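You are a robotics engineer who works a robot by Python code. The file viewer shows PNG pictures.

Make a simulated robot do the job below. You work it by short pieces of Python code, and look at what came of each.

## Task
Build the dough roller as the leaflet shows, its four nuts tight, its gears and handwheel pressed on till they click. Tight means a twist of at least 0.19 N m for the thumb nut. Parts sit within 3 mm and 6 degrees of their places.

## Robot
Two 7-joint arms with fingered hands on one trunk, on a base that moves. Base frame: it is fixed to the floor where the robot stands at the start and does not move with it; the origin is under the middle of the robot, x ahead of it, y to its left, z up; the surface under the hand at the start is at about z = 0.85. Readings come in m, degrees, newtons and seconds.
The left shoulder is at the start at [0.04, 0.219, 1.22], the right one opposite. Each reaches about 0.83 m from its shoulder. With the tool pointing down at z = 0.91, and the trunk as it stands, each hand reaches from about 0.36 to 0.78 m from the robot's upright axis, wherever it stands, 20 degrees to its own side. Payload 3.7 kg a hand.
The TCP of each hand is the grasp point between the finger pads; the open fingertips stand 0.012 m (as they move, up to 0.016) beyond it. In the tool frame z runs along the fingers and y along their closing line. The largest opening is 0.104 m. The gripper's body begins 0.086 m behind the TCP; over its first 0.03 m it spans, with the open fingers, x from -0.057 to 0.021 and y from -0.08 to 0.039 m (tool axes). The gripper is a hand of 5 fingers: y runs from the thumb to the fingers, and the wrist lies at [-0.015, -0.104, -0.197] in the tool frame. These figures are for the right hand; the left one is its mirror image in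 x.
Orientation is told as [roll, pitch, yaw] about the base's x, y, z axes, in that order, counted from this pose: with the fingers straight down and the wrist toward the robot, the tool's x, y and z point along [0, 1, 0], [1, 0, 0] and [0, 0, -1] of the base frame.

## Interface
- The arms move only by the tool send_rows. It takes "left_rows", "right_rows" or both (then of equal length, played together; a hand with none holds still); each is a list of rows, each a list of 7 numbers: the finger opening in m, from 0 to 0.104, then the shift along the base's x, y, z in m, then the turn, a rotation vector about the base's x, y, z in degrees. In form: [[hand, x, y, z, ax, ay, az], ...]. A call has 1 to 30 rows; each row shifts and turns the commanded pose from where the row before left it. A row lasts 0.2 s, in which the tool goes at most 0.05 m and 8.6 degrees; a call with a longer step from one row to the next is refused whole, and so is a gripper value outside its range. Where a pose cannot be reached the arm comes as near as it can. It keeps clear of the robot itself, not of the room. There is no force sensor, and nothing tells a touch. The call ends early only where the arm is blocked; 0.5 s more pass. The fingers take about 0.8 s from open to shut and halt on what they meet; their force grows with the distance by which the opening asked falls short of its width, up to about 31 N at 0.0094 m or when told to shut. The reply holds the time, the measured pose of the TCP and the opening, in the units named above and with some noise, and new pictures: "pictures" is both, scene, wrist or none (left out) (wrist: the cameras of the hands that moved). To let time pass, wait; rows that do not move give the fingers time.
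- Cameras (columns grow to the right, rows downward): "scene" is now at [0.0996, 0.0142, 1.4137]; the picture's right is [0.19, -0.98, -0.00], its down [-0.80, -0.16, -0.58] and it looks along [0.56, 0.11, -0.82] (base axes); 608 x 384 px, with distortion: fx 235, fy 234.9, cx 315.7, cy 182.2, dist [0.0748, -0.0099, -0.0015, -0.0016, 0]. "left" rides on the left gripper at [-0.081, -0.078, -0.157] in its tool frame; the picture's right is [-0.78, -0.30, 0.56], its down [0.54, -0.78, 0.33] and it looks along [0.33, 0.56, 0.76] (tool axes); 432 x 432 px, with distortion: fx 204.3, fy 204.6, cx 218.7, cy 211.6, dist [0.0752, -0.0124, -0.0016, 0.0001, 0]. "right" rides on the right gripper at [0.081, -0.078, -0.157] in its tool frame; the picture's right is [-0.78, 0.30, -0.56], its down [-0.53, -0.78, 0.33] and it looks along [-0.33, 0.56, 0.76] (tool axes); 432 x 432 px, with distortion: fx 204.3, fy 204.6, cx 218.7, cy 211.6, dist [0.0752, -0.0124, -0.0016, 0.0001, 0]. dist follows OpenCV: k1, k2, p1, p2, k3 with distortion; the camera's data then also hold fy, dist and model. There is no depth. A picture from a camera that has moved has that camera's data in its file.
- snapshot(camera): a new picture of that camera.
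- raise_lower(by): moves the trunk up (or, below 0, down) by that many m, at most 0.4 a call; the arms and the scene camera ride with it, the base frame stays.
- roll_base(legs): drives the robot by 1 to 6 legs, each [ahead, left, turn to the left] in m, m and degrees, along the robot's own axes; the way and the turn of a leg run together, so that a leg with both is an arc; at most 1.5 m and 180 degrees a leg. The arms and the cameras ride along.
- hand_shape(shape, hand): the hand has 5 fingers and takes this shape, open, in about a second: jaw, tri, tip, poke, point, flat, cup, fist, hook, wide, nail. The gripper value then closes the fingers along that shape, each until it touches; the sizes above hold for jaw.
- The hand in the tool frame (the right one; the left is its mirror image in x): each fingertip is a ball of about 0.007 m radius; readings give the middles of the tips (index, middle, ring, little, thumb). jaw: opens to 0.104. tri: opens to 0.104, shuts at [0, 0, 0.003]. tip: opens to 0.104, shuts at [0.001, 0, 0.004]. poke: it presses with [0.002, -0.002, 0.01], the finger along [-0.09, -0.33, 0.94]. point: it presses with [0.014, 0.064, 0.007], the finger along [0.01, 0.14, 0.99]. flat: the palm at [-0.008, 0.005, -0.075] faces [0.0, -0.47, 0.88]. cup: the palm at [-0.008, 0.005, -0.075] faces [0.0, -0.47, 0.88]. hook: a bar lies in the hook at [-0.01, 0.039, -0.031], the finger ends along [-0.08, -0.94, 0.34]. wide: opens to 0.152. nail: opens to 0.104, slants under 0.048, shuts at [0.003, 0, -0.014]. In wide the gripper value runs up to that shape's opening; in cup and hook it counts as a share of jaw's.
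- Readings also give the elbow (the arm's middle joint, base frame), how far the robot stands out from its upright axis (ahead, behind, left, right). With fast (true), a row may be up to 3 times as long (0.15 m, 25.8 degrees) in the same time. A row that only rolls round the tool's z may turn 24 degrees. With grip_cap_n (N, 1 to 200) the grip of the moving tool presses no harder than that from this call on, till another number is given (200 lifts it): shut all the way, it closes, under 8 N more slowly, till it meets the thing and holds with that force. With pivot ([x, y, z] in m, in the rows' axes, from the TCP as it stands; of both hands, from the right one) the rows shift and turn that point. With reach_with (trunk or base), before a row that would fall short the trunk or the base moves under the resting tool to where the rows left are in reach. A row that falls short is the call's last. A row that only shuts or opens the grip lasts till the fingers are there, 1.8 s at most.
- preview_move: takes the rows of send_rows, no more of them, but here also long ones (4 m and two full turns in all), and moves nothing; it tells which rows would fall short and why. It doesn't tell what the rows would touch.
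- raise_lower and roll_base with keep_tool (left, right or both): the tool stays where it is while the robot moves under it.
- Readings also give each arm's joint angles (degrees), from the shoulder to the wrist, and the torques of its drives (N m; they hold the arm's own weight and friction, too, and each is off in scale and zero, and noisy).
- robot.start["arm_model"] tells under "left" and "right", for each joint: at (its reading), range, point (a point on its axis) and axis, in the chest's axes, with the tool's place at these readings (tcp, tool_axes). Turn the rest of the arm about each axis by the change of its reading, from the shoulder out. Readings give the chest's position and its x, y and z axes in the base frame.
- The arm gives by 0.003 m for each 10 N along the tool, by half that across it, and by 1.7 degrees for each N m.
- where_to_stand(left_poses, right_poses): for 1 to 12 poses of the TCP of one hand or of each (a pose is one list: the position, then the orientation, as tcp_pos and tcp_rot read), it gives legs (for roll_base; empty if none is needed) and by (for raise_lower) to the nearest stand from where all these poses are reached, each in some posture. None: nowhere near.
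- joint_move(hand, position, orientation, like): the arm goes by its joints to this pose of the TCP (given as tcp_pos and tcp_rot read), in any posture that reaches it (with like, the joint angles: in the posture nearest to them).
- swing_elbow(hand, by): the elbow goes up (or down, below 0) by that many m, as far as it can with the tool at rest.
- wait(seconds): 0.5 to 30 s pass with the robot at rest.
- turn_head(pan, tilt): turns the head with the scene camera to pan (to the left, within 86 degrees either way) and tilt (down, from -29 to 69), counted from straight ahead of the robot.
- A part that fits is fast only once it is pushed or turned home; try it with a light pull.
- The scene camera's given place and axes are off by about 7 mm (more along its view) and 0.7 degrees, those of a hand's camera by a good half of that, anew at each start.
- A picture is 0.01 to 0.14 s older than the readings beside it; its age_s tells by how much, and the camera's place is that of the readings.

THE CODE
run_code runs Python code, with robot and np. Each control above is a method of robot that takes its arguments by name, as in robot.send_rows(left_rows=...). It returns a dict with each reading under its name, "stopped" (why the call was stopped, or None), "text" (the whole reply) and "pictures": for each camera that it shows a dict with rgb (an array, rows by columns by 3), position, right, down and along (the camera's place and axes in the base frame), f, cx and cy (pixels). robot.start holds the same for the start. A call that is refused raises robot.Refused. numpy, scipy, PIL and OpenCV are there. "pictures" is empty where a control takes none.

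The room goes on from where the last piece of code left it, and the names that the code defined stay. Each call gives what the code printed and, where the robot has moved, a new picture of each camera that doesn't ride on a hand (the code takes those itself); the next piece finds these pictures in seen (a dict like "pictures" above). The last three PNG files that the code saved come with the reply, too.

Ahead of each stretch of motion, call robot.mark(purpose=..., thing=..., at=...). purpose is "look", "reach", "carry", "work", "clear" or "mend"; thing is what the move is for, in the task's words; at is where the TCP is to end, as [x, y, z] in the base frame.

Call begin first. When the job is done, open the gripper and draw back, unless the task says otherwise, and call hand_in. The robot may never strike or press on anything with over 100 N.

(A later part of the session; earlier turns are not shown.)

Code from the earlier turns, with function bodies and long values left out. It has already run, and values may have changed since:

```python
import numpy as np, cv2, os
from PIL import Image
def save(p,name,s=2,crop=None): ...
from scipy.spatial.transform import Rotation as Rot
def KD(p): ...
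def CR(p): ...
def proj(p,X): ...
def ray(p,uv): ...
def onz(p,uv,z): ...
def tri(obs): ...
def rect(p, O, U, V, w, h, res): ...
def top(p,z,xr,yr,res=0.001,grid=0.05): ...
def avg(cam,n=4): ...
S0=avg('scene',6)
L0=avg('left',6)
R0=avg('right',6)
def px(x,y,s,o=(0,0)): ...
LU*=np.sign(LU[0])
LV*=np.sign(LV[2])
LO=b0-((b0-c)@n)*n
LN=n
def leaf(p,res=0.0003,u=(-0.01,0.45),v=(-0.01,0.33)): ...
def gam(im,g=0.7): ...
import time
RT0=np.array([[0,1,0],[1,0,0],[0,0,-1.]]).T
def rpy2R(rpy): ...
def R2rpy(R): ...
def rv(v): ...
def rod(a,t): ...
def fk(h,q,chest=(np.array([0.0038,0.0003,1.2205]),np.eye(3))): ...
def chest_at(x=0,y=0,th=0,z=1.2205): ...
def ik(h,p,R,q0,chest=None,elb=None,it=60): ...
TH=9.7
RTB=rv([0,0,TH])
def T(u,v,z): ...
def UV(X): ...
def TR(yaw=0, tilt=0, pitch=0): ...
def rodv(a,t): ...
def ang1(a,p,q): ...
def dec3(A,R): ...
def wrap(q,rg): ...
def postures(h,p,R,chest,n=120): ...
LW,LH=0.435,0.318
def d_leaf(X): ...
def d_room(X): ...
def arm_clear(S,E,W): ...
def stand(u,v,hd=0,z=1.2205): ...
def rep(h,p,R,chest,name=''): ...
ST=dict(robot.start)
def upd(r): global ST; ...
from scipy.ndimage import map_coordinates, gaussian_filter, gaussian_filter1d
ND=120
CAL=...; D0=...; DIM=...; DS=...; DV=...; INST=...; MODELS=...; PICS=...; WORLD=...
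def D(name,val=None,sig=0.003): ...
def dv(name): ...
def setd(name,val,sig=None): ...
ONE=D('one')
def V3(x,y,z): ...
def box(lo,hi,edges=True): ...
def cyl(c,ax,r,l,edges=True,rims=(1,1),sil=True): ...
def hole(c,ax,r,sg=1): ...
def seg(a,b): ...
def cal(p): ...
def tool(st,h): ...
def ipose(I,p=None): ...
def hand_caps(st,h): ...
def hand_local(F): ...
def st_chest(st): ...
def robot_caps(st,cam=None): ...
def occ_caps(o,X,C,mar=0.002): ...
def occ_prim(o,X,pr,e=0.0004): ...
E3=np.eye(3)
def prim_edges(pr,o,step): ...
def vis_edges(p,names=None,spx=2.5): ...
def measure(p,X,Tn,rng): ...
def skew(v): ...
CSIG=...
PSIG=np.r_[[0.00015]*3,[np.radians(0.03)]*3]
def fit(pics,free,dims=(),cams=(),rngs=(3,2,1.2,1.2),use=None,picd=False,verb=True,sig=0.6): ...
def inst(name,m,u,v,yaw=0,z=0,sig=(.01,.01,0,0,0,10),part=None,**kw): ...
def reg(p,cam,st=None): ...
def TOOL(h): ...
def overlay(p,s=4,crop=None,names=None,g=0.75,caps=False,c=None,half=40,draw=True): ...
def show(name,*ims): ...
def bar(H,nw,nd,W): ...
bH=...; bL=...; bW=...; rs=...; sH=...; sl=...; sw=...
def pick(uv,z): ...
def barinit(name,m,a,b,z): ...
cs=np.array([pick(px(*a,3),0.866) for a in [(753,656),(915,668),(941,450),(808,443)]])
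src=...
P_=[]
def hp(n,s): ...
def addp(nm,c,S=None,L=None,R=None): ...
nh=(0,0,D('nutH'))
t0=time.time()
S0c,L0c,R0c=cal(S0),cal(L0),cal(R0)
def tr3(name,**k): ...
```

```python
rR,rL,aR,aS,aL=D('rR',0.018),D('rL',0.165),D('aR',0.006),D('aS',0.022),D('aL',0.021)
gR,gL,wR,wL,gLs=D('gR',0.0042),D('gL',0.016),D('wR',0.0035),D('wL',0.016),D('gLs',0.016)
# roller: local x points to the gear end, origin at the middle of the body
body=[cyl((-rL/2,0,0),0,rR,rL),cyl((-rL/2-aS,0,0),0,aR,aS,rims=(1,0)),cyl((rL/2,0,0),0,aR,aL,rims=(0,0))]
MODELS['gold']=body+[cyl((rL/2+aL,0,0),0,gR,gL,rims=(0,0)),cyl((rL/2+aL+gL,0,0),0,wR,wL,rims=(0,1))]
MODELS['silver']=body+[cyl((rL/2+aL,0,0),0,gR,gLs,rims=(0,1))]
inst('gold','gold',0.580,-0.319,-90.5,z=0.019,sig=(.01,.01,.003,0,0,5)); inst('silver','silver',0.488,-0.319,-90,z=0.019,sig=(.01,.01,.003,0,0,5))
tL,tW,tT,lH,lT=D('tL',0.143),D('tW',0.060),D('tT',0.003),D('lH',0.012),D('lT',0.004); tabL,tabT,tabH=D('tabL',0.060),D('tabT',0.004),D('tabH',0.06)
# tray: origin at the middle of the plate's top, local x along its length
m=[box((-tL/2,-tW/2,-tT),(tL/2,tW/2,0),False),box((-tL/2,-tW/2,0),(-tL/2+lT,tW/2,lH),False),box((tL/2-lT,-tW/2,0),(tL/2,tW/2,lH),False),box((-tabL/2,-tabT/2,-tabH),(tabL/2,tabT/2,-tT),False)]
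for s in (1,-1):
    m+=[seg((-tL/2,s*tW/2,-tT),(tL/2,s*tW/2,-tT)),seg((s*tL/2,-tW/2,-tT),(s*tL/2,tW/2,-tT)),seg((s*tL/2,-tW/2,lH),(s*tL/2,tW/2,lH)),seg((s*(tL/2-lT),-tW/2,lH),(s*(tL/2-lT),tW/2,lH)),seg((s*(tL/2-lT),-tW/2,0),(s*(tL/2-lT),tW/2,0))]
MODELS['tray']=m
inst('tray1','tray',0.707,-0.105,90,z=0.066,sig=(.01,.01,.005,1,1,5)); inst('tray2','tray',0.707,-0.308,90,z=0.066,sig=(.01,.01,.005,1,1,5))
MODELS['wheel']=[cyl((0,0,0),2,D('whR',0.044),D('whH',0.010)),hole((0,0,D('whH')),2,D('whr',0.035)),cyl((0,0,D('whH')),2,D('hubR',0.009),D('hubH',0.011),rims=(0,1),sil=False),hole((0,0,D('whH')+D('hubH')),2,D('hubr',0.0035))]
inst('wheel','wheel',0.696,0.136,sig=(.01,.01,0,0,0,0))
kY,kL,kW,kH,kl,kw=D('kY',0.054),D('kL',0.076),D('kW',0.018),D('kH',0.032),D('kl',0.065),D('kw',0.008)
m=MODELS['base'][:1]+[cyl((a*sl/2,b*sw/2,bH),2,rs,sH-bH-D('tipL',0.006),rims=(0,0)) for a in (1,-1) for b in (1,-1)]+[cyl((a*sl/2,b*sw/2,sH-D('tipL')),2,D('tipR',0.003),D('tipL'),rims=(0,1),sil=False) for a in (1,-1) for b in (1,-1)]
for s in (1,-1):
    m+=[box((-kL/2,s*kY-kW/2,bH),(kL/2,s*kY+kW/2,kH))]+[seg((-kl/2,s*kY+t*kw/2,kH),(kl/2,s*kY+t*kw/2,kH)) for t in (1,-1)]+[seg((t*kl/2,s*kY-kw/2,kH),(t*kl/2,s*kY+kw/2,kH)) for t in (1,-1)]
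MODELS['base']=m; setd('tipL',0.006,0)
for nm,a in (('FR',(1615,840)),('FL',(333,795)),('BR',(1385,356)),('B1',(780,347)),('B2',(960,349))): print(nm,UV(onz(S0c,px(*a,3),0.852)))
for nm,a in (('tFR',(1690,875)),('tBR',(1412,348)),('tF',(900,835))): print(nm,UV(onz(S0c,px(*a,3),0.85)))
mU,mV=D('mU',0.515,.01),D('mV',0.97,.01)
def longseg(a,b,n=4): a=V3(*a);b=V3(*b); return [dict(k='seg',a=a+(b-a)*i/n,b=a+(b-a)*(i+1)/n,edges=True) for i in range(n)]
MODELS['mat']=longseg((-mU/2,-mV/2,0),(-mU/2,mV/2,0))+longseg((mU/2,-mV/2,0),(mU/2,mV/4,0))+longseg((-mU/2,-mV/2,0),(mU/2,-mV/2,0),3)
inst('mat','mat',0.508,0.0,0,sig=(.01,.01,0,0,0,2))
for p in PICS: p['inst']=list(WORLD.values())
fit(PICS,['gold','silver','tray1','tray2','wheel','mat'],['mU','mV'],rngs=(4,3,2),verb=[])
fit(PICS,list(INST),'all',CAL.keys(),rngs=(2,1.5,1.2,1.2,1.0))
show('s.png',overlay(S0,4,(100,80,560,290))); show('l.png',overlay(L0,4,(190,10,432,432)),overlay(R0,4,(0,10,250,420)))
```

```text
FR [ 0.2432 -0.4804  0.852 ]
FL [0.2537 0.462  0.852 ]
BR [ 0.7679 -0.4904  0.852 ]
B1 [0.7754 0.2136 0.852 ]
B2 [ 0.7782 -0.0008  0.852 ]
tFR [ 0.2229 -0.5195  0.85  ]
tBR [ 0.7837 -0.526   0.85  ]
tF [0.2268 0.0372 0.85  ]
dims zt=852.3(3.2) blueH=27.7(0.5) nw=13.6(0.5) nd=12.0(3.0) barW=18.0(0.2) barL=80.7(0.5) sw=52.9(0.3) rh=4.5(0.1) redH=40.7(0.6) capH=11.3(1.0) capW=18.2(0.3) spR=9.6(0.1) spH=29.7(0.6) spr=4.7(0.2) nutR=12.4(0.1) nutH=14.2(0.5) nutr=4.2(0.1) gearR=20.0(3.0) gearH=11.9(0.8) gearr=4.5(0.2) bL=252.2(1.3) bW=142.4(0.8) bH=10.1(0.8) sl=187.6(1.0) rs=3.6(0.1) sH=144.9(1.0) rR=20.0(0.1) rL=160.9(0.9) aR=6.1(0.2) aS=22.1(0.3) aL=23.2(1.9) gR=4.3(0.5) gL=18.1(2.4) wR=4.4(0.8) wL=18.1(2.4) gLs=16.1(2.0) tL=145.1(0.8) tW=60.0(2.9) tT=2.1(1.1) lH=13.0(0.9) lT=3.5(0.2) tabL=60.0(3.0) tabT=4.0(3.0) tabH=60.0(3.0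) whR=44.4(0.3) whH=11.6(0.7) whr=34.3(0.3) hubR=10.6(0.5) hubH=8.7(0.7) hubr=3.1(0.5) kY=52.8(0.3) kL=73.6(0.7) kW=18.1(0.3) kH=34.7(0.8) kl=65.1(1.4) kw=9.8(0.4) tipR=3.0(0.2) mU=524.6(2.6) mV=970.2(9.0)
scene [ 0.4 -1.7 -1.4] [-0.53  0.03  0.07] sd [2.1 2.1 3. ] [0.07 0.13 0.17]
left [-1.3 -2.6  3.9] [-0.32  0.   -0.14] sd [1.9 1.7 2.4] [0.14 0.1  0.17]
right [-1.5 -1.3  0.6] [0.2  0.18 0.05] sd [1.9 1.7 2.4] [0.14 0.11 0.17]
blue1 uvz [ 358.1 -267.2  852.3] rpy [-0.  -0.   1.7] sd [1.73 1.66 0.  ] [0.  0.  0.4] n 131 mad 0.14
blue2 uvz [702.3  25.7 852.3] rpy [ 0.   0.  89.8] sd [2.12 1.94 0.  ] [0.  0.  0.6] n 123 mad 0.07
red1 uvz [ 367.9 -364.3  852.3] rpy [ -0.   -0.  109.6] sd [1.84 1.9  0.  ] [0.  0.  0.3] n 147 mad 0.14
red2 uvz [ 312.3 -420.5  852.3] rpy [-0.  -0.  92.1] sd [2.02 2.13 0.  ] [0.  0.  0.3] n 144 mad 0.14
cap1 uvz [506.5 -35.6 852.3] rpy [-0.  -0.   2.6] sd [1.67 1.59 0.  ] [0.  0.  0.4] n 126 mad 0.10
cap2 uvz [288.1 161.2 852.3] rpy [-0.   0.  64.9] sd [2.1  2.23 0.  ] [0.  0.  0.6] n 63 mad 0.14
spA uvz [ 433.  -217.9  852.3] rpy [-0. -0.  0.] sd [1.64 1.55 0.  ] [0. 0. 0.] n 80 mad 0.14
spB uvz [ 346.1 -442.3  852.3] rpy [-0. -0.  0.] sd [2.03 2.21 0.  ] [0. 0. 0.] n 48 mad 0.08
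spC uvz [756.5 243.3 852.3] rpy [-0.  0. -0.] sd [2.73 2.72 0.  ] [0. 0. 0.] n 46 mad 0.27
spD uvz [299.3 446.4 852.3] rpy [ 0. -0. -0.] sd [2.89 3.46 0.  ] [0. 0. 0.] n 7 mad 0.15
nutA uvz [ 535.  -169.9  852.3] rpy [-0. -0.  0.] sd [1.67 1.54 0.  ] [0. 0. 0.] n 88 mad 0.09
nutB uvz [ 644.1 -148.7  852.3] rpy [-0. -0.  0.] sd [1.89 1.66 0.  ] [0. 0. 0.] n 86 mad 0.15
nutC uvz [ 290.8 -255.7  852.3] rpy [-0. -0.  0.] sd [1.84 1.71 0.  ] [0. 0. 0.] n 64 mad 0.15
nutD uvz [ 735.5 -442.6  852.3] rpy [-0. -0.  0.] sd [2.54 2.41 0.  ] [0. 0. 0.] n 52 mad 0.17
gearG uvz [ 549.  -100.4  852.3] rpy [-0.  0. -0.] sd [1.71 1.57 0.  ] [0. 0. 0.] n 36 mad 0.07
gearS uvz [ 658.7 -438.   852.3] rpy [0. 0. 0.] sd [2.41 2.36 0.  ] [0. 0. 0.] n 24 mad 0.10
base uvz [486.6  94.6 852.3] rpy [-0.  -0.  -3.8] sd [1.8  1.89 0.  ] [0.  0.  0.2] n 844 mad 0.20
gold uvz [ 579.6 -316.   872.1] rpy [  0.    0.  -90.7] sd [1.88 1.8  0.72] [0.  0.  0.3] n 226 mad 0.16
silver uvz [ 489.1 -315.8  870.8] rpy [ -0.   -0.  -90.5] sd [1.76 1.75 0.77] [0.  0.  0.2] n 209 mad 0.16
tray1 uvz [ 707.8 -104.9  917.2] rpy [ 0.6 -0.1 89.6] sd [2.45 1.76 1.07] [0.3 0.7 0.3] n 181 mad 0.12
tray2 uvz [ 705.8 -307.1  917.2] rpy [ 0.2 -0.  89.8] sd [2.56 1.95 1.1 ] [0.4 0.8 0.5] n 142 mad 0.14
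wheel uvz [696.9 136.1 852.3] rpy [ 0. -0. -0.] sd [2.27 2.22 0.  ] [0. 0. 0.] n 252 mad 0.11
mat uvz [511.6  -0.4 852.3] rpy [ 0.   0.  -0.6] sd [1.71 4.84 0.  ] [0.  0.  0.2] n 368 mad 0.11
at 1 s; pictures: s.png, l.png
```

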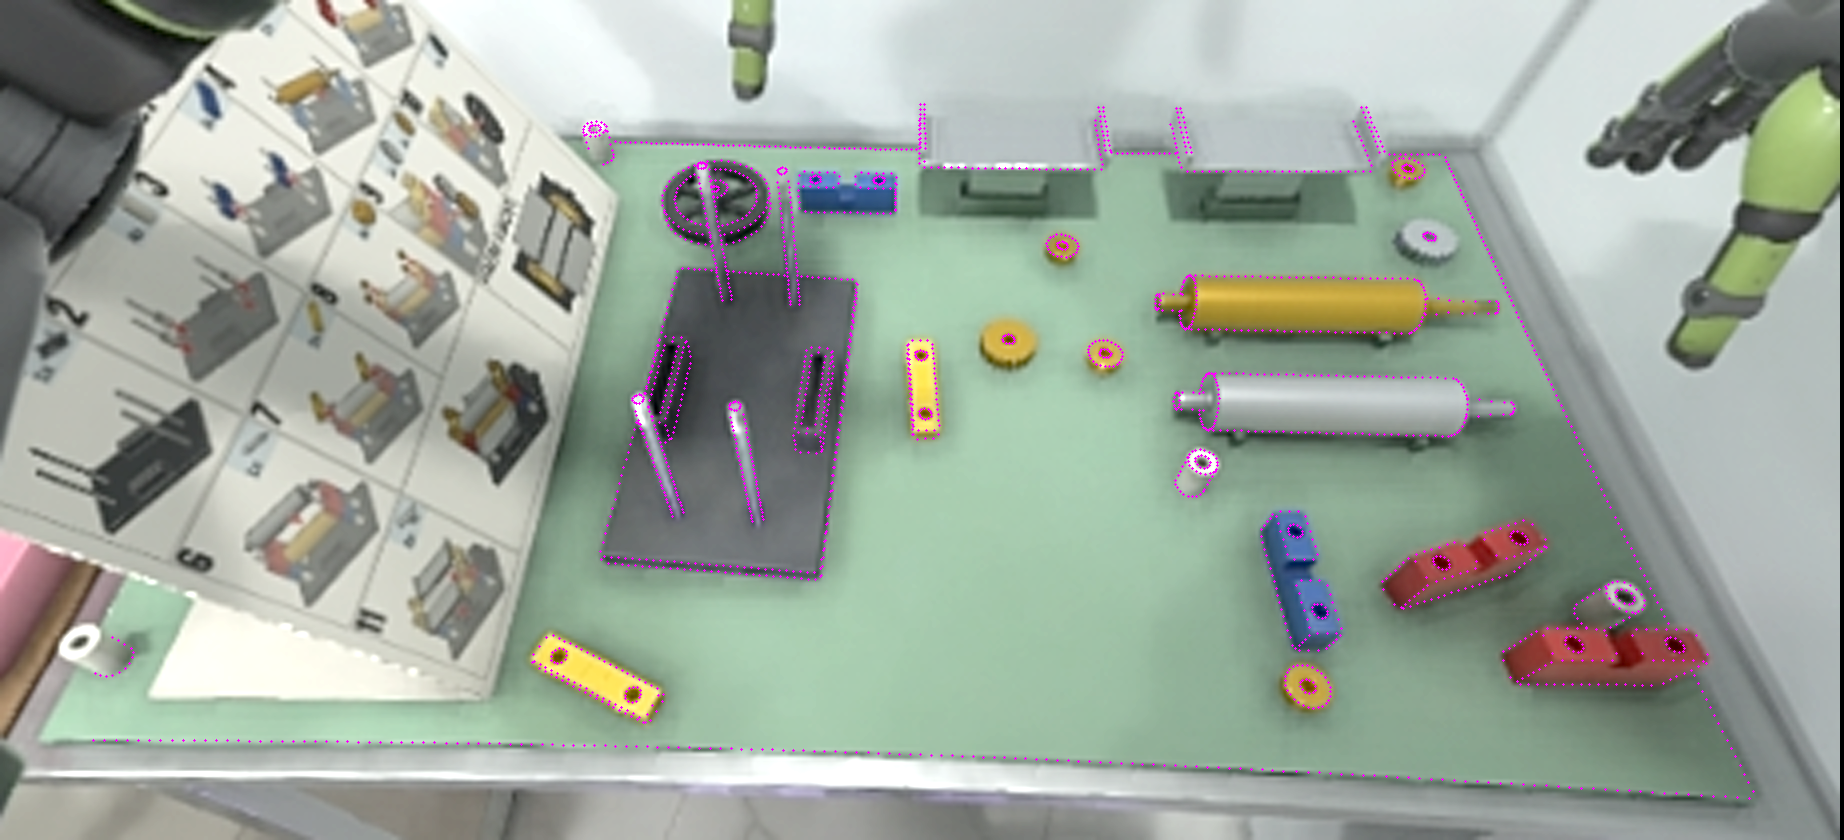

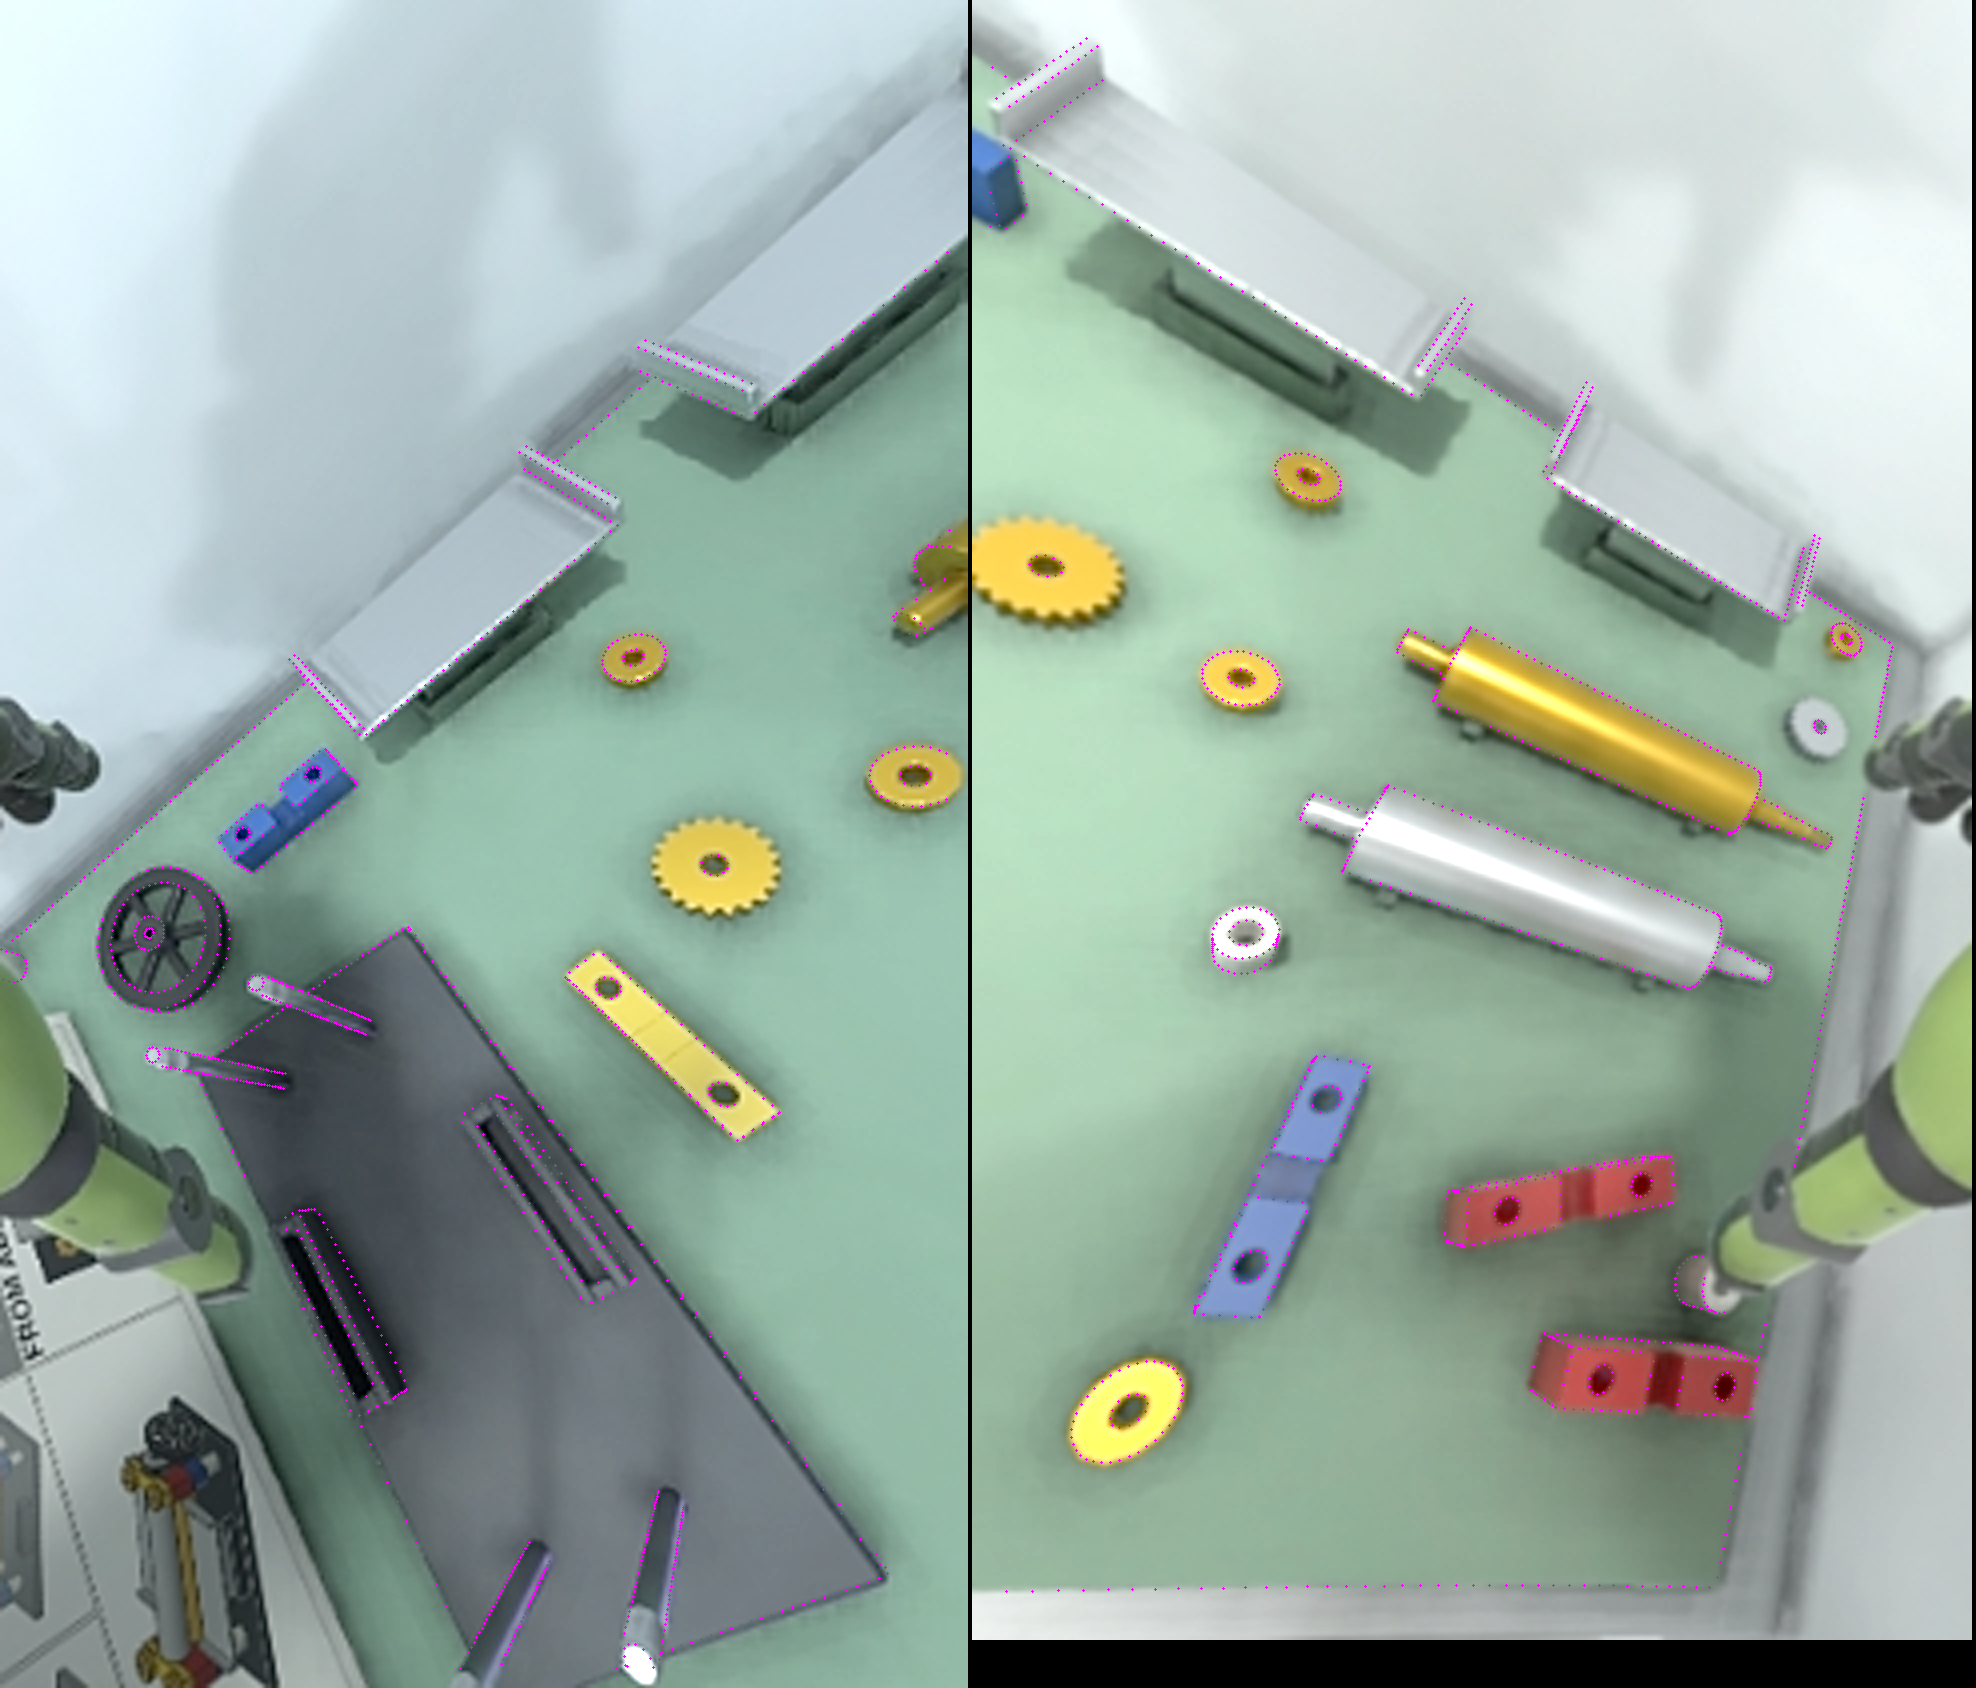

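```python
src2=r'''
WALLU,WALLV=0.790,-0.510
def d_room(X):
    Y=UV(X); dt=np.hypot(np.maximum(0,0.222-Y[...,0]),np.maximum(0,Y[...,2]-dv('zt')))
    return np.stack([d_leaf(X),Y[...,1]-WALLV,WALLU-Y[...,0],dt],-1)
def sdf(X,name):
    t,R=ipose(INST[name]); Y=(X-t)@R; out=np.full(len(X),9.)
    for pr in MODELS[INST[name]['m']]:
        if pr['k']=='box':
            lo=pr['lo']@DV;hi=pr['hi']@DV; d=np.abs(Y-(lo+hi)/2)-(hi-lo)/2
        elif pr['k']=='cyl':
            c=pr['c']@DV;ax=pr['ax'];l=pr['l']@DV; Z=Y-c; d=np.c_[np.hypot(Z[:,(ax+1)%3],Z[:,(ax+2)%3])-pr['r']@DV,np.abs(Z[:,ax]-l/2)-l/2]
        else: continue
        out=np.minimum(out,np.linalg.norm(np.maximum(d,0),axis=1)+np.minimum(d.max(1),0))
    return out
def tips(shape,g):
    y=g/2+0.007; cu=[(-0.0253,-0.0063,-0.053),(-0.0375,-0.008,-0.055)]; th=(0,-y-0.001,0.0025)
    if shape=='tri': return np.array([(0.0087,y,0.0035),(-0.0087,y,0.004)]+cu+[th])
    if shape=='tip': return np.array([(0.001,y,0.0035),(-0.010,-0.004,-0.052)]+cu+[th])
    if shape=='wide':
        z=-0.016*np.clip((g-0.1)/0.052,0,1); return np.array([(0.006,y,0.003+z),(-0.011,y,0.004+z),(-0.028,y,z),(-0.043,y-0.004,-0.019+z),(0,-y-0.001,0.002+z)])
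    return np.array([(0.006,y,0.0035),(-0.011,y,0.004),(-0.0275,y+0.001,0),(-0.0425,y+0.002,-0.015),th])
CAPN=['ix1','ix2','mid1','mid2','ring1','ring2','lit1','lit2','thb0','thb1','thb2','palm1','palm2','palm3','heel','wrist','cam','bracket']
def hand_spheres(h,shape,g):
    s=np.array([1 if h=='right' else -1,1,1]); P=[];r=[];N=[]
    for nm,(a,b,rr) in zip(CAPN,hand_local(tips(shape,g))):
        a=np.array(a);b=np.array(b); n=max(2,int(np.linalg.norm(b-a)/(0.7*rr))+1)
        for k in np.linspace(0,1,n): P.append((a+k*(b-a))*s); r.append(rr-(0.001*k if nm[-1]=='2' and nm[:4]!='palm' else 0)-(0.001*k if nm=='thb2' else 0)); N.append(nm)
    return np.array(P),np.array(r),N
def hclear(h,p,R,shape,g,skip=(),top=3):
    P,r,N=hand_spheres(h,shape,g); X=P@R.T+p; out=[]; d=d_room(X)-r[:,None]
    for j,nm in enumerate(['leaflet','wallR','wallB','table']):
        if nm not in skip: i=d[:,j].argmin(); out.append((round(float(d[i,j])*1e3,1),nm,N[i]))
    for part,n in WORLD.items():
        if part in skip or part=='mat' or INST[n].get('hand')==h: continue
        if np.linalg.norm(ipose(INST[n])[0]-p)>0.42: continue
        e=sdf(X,n)-r; i=e.argmin(); out.append((round(float(e[i])*1e3,1),part,N[i]))
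    return sorted(out)[:top]
def smooth(t,a,b,w):
    F=lambda x:np.where(x<=a,0,np.where(x<b,(x-a)**2/(2*(b-a)),(b-a)/2+x-b))
    return (F(t)-F(t-w))/w
def plan(start,wps,w=2.0):
    """wps: dicts p,R,g,v (m a row),a (deg a row),hold (rows to wait before); corners are blended over w rows"""
    p,R,g=start; segs=[]; t=0
    for k in wps:
        p2=np.array(k.get('p',p),float); R2=k.get('R',R); g2=k.get('g',g); om=Rot.from_matrix(R2@R.T).as_rotvec(degrees=True) if 'om' not in k else np.array(k['om'],float)
        if 'om' in k: R2=rv(om)@R
        t+=k.get('hold',0); n=max(np.linalg.norm(p2-p)/k.get('v',0.04),np.linalg.norm(om)/k.get('a',7.5),k.get('n',0.5)); segs.append((t,t+n,p2-p,om,g2-g)); t+=n; p,R,g=p2,R2,g2
    N=int(np.ceil(t+w-1e-6)); ts=np.arange(1,N+1)*(t+w)/N; out=[]
    S=[smooth(ts,a,b,w) for a,b,*_ in segs]
    for i in range(N):
        p,R,g=start
        for s,(a,b,dp,om,dg) in zip(S,segs): p=p+s[i]*dp; R=rv(s[i]*om)@R; g=g+s[i]*dg
        out.append((p,R,g))
    return out
def torows(start,P):
    rows=[]; p,R,_=start
    for p2,R2,g in P: rows.append([round(float(np.clip(g,0,0.152)),5)]+[float(x) for x in np.round(p2-p,6)]+[float(x) for x in np.round(Rot.from_matrix(R2@R.T).as_rotvec(degrees=True),4)]); p,R=p2,R2
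    return rows
GRIP={'left':0.104,'right':0.104} if 'GRIP' not in globals() else GRIP
def cur(h): a,B=TOOL(h); return a,B,GRIP[h]
def track(h,P,q=None,chest=None):
    q=np.array(ST[h+'_joint angles'] if q is None else q,float); chest=chest or st_chest(ST); out=[]
    for p,R,g in P:
        q,e,a,Ps=ik(h,p,R,q,chest,it=15); out.append((q,e,a,Ps))
    return out
def check(h,P,shape=None,skip=(),held=None,q=None,chest=None,every=2):
    shape=shape or ST[h+'_shape']; tr=track(h,P,q,chest)
    for i,((p,R,g),(q,e,a,Ps)) in enumerate(zip(P,tr)):
        if i%every and i!=len(P)-1: continue
        c=arm_clear(Ps[1],Ps[3][None],Ps[5])[0]
        print(i,(UV(p)*1e3).round(0),'g%.0f'%(g*1e3),'E',(UV(Ps[3])*1e3).round(0),'q',q.round(0),'arm',(c*1e3).round(0),hclear(h,p,R,shape,max(g,held or 0),skip,2),'IK %.0fmm %.0fdeg'%(e*1e3,a) if e>0.002 or a>1 else '')
def status(h):
    a,B=TOOL(h); print(h,'uvz',(UV(a)*1e3).round(1),'rpy',(Rot.from_matrix(RTB.T@B@RT0.T).as_euler('xyz',degrees=True)).round(1),'gap',ST[h+'_finger_gap'],'E',(UV(ST[h+'_elbow'])*1e3).round(0),'q',ST[h+'_joint angles'],'t',ST['t'])
def run(left=None,right=None,preview=False,**kw):
    rows={}
    for h,P in (('left',left),('right',right)):
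        if P is not None: rows[h]=torows(cur(h),P)
    n=max(len(r) for r in rows.values())
    for h,r in rows.items():
        while len(r)<n: r.append([r[-1][0],0,0,0,0,0,0])
    if preview:
        r=robot.preview_move(**{h+'_rows':v[:30] for h,v in rows.items()}); print(n,'rows:',r['text'].split('\n')[0]); return
    for i in range(0,n,30):
        r=upd(robot.send_rows(**{h+'_rows':v[i:i+30] for h,v in rows.items()},**kw))
        for h,v in rows.items(): GRIP[h]=v[min(n,i+30)-1][0]
        extra=[l for l in r['text'].split('\n') if l.split(':')[0] not in robot.start]
        if extra: print(extra)
        if r['stopped']: break
    for h,P in (('left',left),('right',right)):
        if P is not None:
            status(h); a,B=TOOL(h); print('   off',(UV(a-P[-1][0])*1e3).round(1),Rot.from_matrix(B@P[-1][1].T).as_rotvec(degrees=True).round(1))
    return r
def look(*cams,n=3): 
    o=[reg(avg(c,n),c) for c in cams]; return o if len(o)>1 else o[0]
def pos(part,loc=(0,0,0)):
    t,R=ipose(INST[WORLD[part]]); return t+R@np.array(loc,float)
def stud(a,b): return pos('base',(a*dv('sl')/2,b*dv('sw')/2,dv('sH')))
'''
open('movelib.py','w').write(src2); exec(src2)
LH=0.312
for st in [(-0.12,0.09),(-0.16,0.06)]:
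  ch=stand(*st); print('==',st)
  q0,_,_,Ps=ik('left',*fk('left',ST['left_joint angles'],ch)[:2],ST['left_joint angles'],ch); p0,R0_,_,_=fk('left',q0,ch); print(UV(p0),UV(Ps[3]))
  for nm,p,R in [('start',p0,R0_),('over',T(0.30,0.28,1.17),TR(0,0,20)),('over2',T(0.29,0.37,1.18),TR(0,0,20)),('above',T(0.29,0.446,1.10),TR(0,0,10)),('D',T(0.299,0.446,0.875),TR(0)),('round',T(0.22,0.30,1.0),TR(0,0,0)),('NL',T(0.395,0.127,1.03),TR(-20)),('NLlow',T(0.395,0.127,0.93),TR(-20))]:
    o=postures('left',p,R,ch)
    if o is None: print(nm,'none'); continue
    Q,E,S,W=o; k=(Q[:,5]<0)&(Q[:,0]>-20)&(Q[:,4]>-60); c=arm_clear(S,E,W).min(1); i=np.where(k)[0]; i=i[np.argsort(E[i,2])]
    print(nm,hclear('left',p,R,'tri',0.035,top=2))
    for j in i[np.linspace(0,len(i)-1,4).astype(int)] if len(i) else []: print('    ',(UV(E[j])*1e3).round(0),Q[j].round(0),'%.3f'%c[j])
```

```text
== (-0.12, 0.09)
[0.4039 0.2287 1.1403] [0.1916 0.4721 1.1876]
start [(106.6, 'leaflet', 'lit1'), (162.4, 'base', 'ix2')]
     [ 201.  428. 1131.] [  69.   24.  -38.  105.   41. -114.   45.] 0.017
     [ 179.  494. 1242.] [ 93.  39. -72. 105.  64. -92.  62.] 0.103
     [ 140.  488. 1366.] [ 125.   37. -114.  105.   81.  -66.   70.] 0.171
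     [  96.  414. 1465.] [ 147.   21. -146.  105.  101.  -39.   69.] 0.195
over [(84.0, 'leaflet', 'mid2'), (230.6, 'base', 'ix2')]
     [ 140.  523. 1135.] [  64.   44.  -33.  142.   46. -114.   59.] 0.117
     [  86.  578. 1259.] [101.  61. -75. 142.  57. -91.  78.] 0.182
     [  25.  559. 1389.] [ 152.   54. -131.  142.   60.  -66.   93.] 0.203
     [ -23.  481. 1483.] [ -8. 146.  23. 142.  57. -43. 110.] 0.203
over2 [(31.7, 'leaflet', 'thb2'), (289.1, 'spD', 'thb2')]
     [  90.  540. 1083.] [  45.   47.    0.  141.   51. -114.   38.] 0.156
     [  -3.  618. 1205.] [ 65.  78. -34. 141.  63. -84.  57.] 0.206
     [ -73.  602. 1346.] [  6. 112.  14. 141.  66. -55.  71.] 0.206
     [-104.  495. 1478.] [ 10. 145.  -5. 141.  53. -24.  99.] 0.206
above [(57.9, 'leaflet', 'ix1'), (205.5, 'spD', 'thb2')]
     [  47.  507. 1006.] [  26.   37.   21.  133.   46. -114.   13.] 0.151
     [ -53.  614. 1133.] [  5.  72.  18. 133.  63. -81.  36.] 0.167
     [ -95.  615. 1309.] [ 22. 107. -19. 133.  69. -47.  52.] 0.167
     [ -59.  499. 1476.] [ -1. 145. -21. 133.  32. -10. 109.] 0.167
D [(9.0, 'spD', 'mid2'), (11.7, 'table', 'mid2')]
     [-18. 340. 911.] [  8.   4.  29. 119.  17. -94. -23.] 0.093
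     [ 63. 229. 949.] [ 25. -17.  50. 119.  -2. -98. -52.] 0.089
     [ -48.  614. 1134.] [  9.  75. -31. 119.  40. -51.  48.] 0.093
     [ 222.  310. 1323.] [ 112.   -2.  147.  119.  -40.  -54. -142.] 0.038
round none
NL [(30.1, 'base', 'mid2'), (148.3, 'leaflet', 'thb2')]
     [131. 233. 996.] [  39.  -13.  -14.  105.   -0. -109.   -1.] 0.084
     [ 181.  379. 1052.] [ 54.  15. -42. 105.  33. -99.  33.] 0.013
     [ 203.  453. 1245.] [ 95.  30. -95. 105.  61. -66.  62.] 0.059
     [ 164.  349. 1421.] [ 132.    9. -145.  105.   78.  -24.   83.] 0.158
NLlow [(-0.1, 'base', 'palm1'), (66.7, 'table', 'mid2')]
     [ 81. 257. 952.] [ 27.  -8. -18. 102.   1. -94.  -0.] 0.072
     [133. 378. 995.] [ 40.  15. -43. 102.  23. -88.  28.] 0.024
     [ 202.  449. 1173.] [ 81.  30. -96. 102.  47. -62.  64.] -0.004
     [ 209.  346. 1348.] [ 117.    9. -145.  102.   50.  -28.  105.] 0.099
== (-0.16, 0.06)
[0.3639 0.1987 1.1403] [0.1516 0.4421 1.1876]
start [(132.7, 'leaflet', 'lit1'), (145.1, 'base', 'ix2')]
     [ 161.  398. 1131.] [  69.   24.  -38.  105.   41. -114.   45.] 0.049
     [ 139.  464. 1242.] [ 93.  39. -72. 105.  64. -92.  62.] 0.118
     [ 100.  458. 1366.] [ 125.   37. -114.  105.   81.  -66.   70.] 0.188
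     [  56.  384. 1465.] [ 147.   21. -146.  105.  101.  -39.   69.] 0.213
over [(84.0, 'leaflet', 'mid2'), (230.6, 'base', 'ix2')]
     [ 101.  459. 1078.] [  53.   35.  -17.  135.   36. -114.   39.] 0.117
     [  50.  547. 1195.] [ 77.  60. -51. 135.  51. -92.  62.] 0.175
     [  -6.  552. 1339.] [ 140.   62. -123.  135.   58.  -66.   81.] 0.203
     [ -55.  450. 1481.] [-10. 147.  15. 135.  53. -35. 108.] 0.203
over2 [(31.7, 'leaflet', 'thb2'), (289.1, 'spD', 'thb2')]
     [  68.  476. 1056.] [  44.   38.    6.  132.   42. -113.   22.] 0.149
     [ -26.  579. 1169.] [ 51.  72. -19. 132.  60. -84.  45.] 0.204
     [ -98.  576. 1334.] [ -1. 110.  16. 132.  66. -51.  63.] 0.206
     [-114.  457. 1485.] [  3. 146.  -8. 132.  47. -17. 102.] 0.206
above [(57.9, 'leaflet', 'ix1'), (205.5, 'spD', 'thb2')]
     [  45.  444. 1004.] [  33.   30.   22.  122.   36. -114.   -1.] 0.141
     [ -77.  585. 1143.] [ 15.  74.   7. 122.  64. -76.  30.] 0.167
     [-110.  591. 1284.] [  9. 101.  -6. 122.  72. -49.  42.] 0.167
     [ -64.  464. 1474.] [ -8. 146. -20. 122.  14.  -4. 127.] 0.167
D [(9.0, 'spD', 'mid2'), (11.7, 'table', 'mid2')]
     [-24. 335. 923.] [ 14.   8.  29. 108.  18. -91. -24.] 0.093
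     [ 74. 211. 978.] [ 36. -16.  57. 108.  -8. -94. -59.] 0.083
     [ -64.  582. 1140.] [ 26.  75. -45. 108.  48. -47.  40.] 0.093
     [ 181.  306. 1321.] [ 111.    3.  146.  108.  -48.  -48. -136.] 0.050
round [(11.9, 'leaflet', 'mid1'), (136.7, 'table', 'mid2')]
     [-16. 439. 966.] [  18.   31.   -5.  142.   30. -114.   29.] 0.139
     [ -21.  534. 1057.] [ 25.  54. -21. 142.  43. -99.  51.] 0.139
     [ -15.  577. 1180.] [ 65.  73. -69. 142.  49. -80.  69.] 0.139
     [   0.  561. 1309.] [ 132.   64. -144.  142.   49.  -60.   88.] 0.139
NL [(30.1, 'base', 'mid2'), (148.3, 'leaflet', 'thb2')]
     [ 112.  227. 1010.] [  44.   -9.  -10.   97.    5. -105.   -3.] 0.100
     [ 141.  349. 1053.] [ 54.  15. -36.  97.  33. -96.  23.] 0.048
     [ 159.  433. 1228.] [ 91.  32. -91.  97.  63. -65.  51.] 0.065
     [ 135.  345. 1400.] [ 128.   14. -145.   97.   88.  -24.   66.] 0.156
NLlow [(-0.1, 'base', 'palm1'), (66.7, 'table', 'mid2')]
     [ 64. 234. 966.] [ 32.  -8. -11.  94.   4. -91.  -5.] 0.085
     [ 98. 343. 998.] [ 41.  14. -36.  94.  24. -84.  19.] 0.048
     [ 154.  429. 1159.] [ 77.  32. -90.  94.  50. -59.  53.] 0.024
     [ 171.  336. 1336.] [ 114.   12. -146.   94.   58.  -23.   91.] 0.102
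at 1 s; pictures: none, as the robot has not moved
```

```python
robot.mark(purpose='reach',thing='spacer',at=[0.464,-0.142,0.877])
r=upd(robot.swing_elbow(hand='left',by=0.09)); status('left')
S2=look('scene')
show('s.png',overlay(S2,5,(60,0,330,280),draw=False)); save(gam(leaf(cal(S2),0.0004,(-0.02,0.46),(-0.01,0.36))),'l.png',1)
```

```text
left uvz [ 542.8   46.9 1137.2] rpy [-0.   0.2 -9.7] gap 0.1035 E [ 354.  357. 1280.] q [103.1, 40.3, -84.9, 105.4, 69.7, -84.8, 65.2] t 2.2
at 2 s; pictures: scene, s.png, l.png
```

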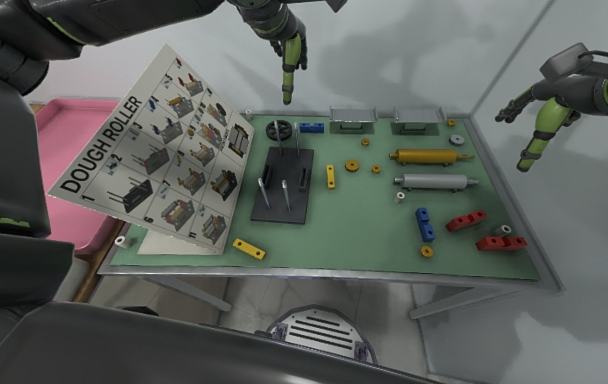

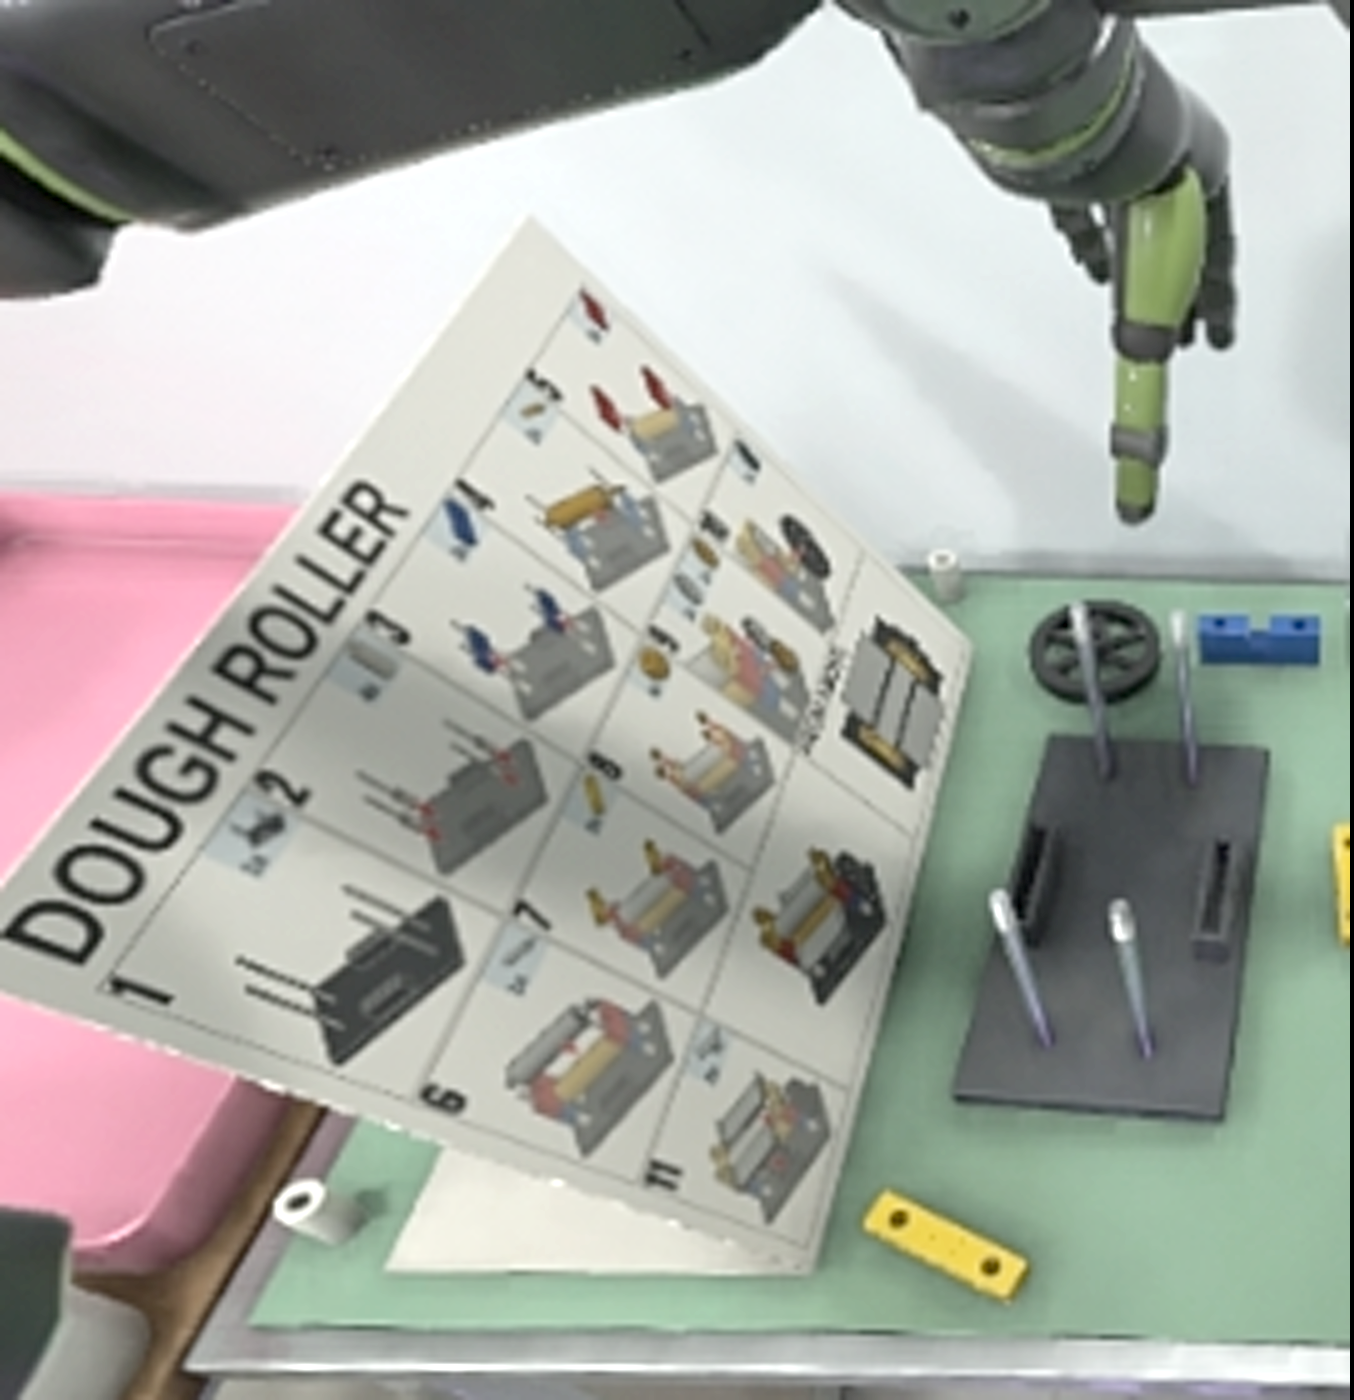

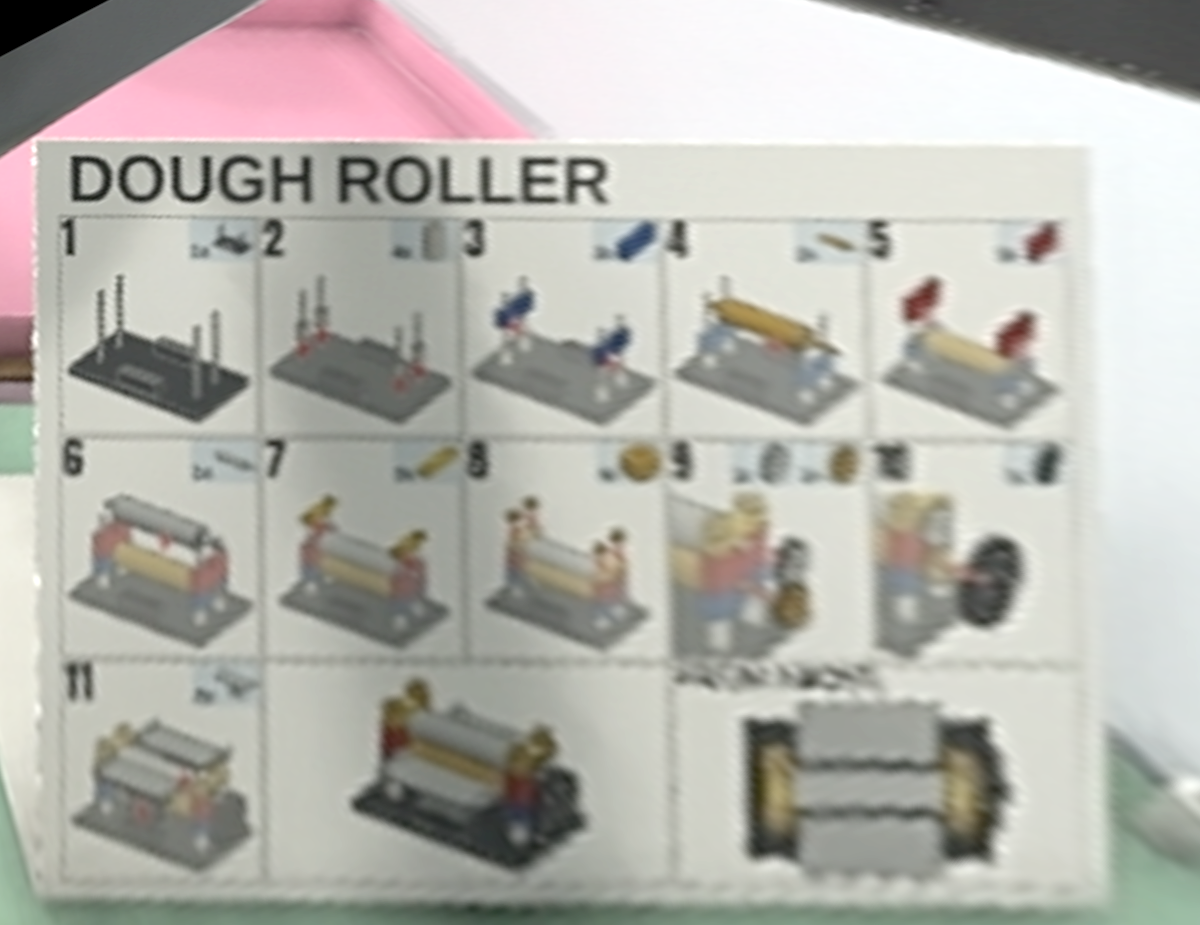

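```python
r=upd(robot.roll_base(legs=[[-0.156,0.052,9.7]])); print(r['text'])
S3,L3,R3=look('scene','left','right')
show('s.png',overlay(S3,4,(130,60,590,290))); show('l.png',overlay(L3,2),overlay(R3,2))
```

```text
t: 4.2
left_tcp_pos: [0.338, 0.261, 1.1367]
left_tcp_rot: [0.0, 0.0, 9.6]
left_finger_gap: 0.1037
left_shape: jaw
left_fingertips: [[-0.0051, 0.0577, 0.003], [0.0107, 0.0592, 0.0038], [0.0279, 0.0603, 0.0008], [0.0431, 0.0567, -0.0193], [0.0001, -0.0599, 0.002]]
left_joint angles: [103.0, 40.4, -84.7, 105.4, 69.6, -84.8, 65.1]
left_joint torques: [12.16, -1.51, 3.55, -2.44, -0.98, 0.23, 0.11]
left_elbow: [0.0584, 0.489, 1.2803]
right_tcp_pos: [0.3465, -0.1509, 1.1062]
right_tcp_rot: [0.0, 0.1, 9.4]
right_finger_gap: 0.102
right_shape: tri
right_fingertips: [[0.0087, 0.0581, 0.0028], [-0.0093, 0.0589, 0.0044], [-0.0245, -0.008, -0.0552], [-0.0364, -0.0088, -0.0617], [-0.0002, -0.0599, 0.0016]]
right_joint angles: [49.2, 39.5, -14.1, 120.5, 46.4, -115.4, 32.5]
right_joint torques: [11.13, 3.03, 3.34, 2.29, -0.43, 0.74, 0.12]
right_elbow: [0.1462, -0.3331, 1.0711]
trunk travel left (down, up): [-0.457, 0.015]
robot x, y, heading: [-0.1566, 0.0388, 9.5]
stands out: [0.602, 0.301, 0.475, 0.494]
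chest position: [-0.1573, 0.0396, 1.2195]
chest axes: [[0.9864, 0.1642, -0.0017], [-0.1642, 0.9864, 0.0001], [0.0017, 0.0002, 1.0]]
head pan, tilt: [11.1, 54.7]
at 4 s; pictures: scene, s.png, l.png
```

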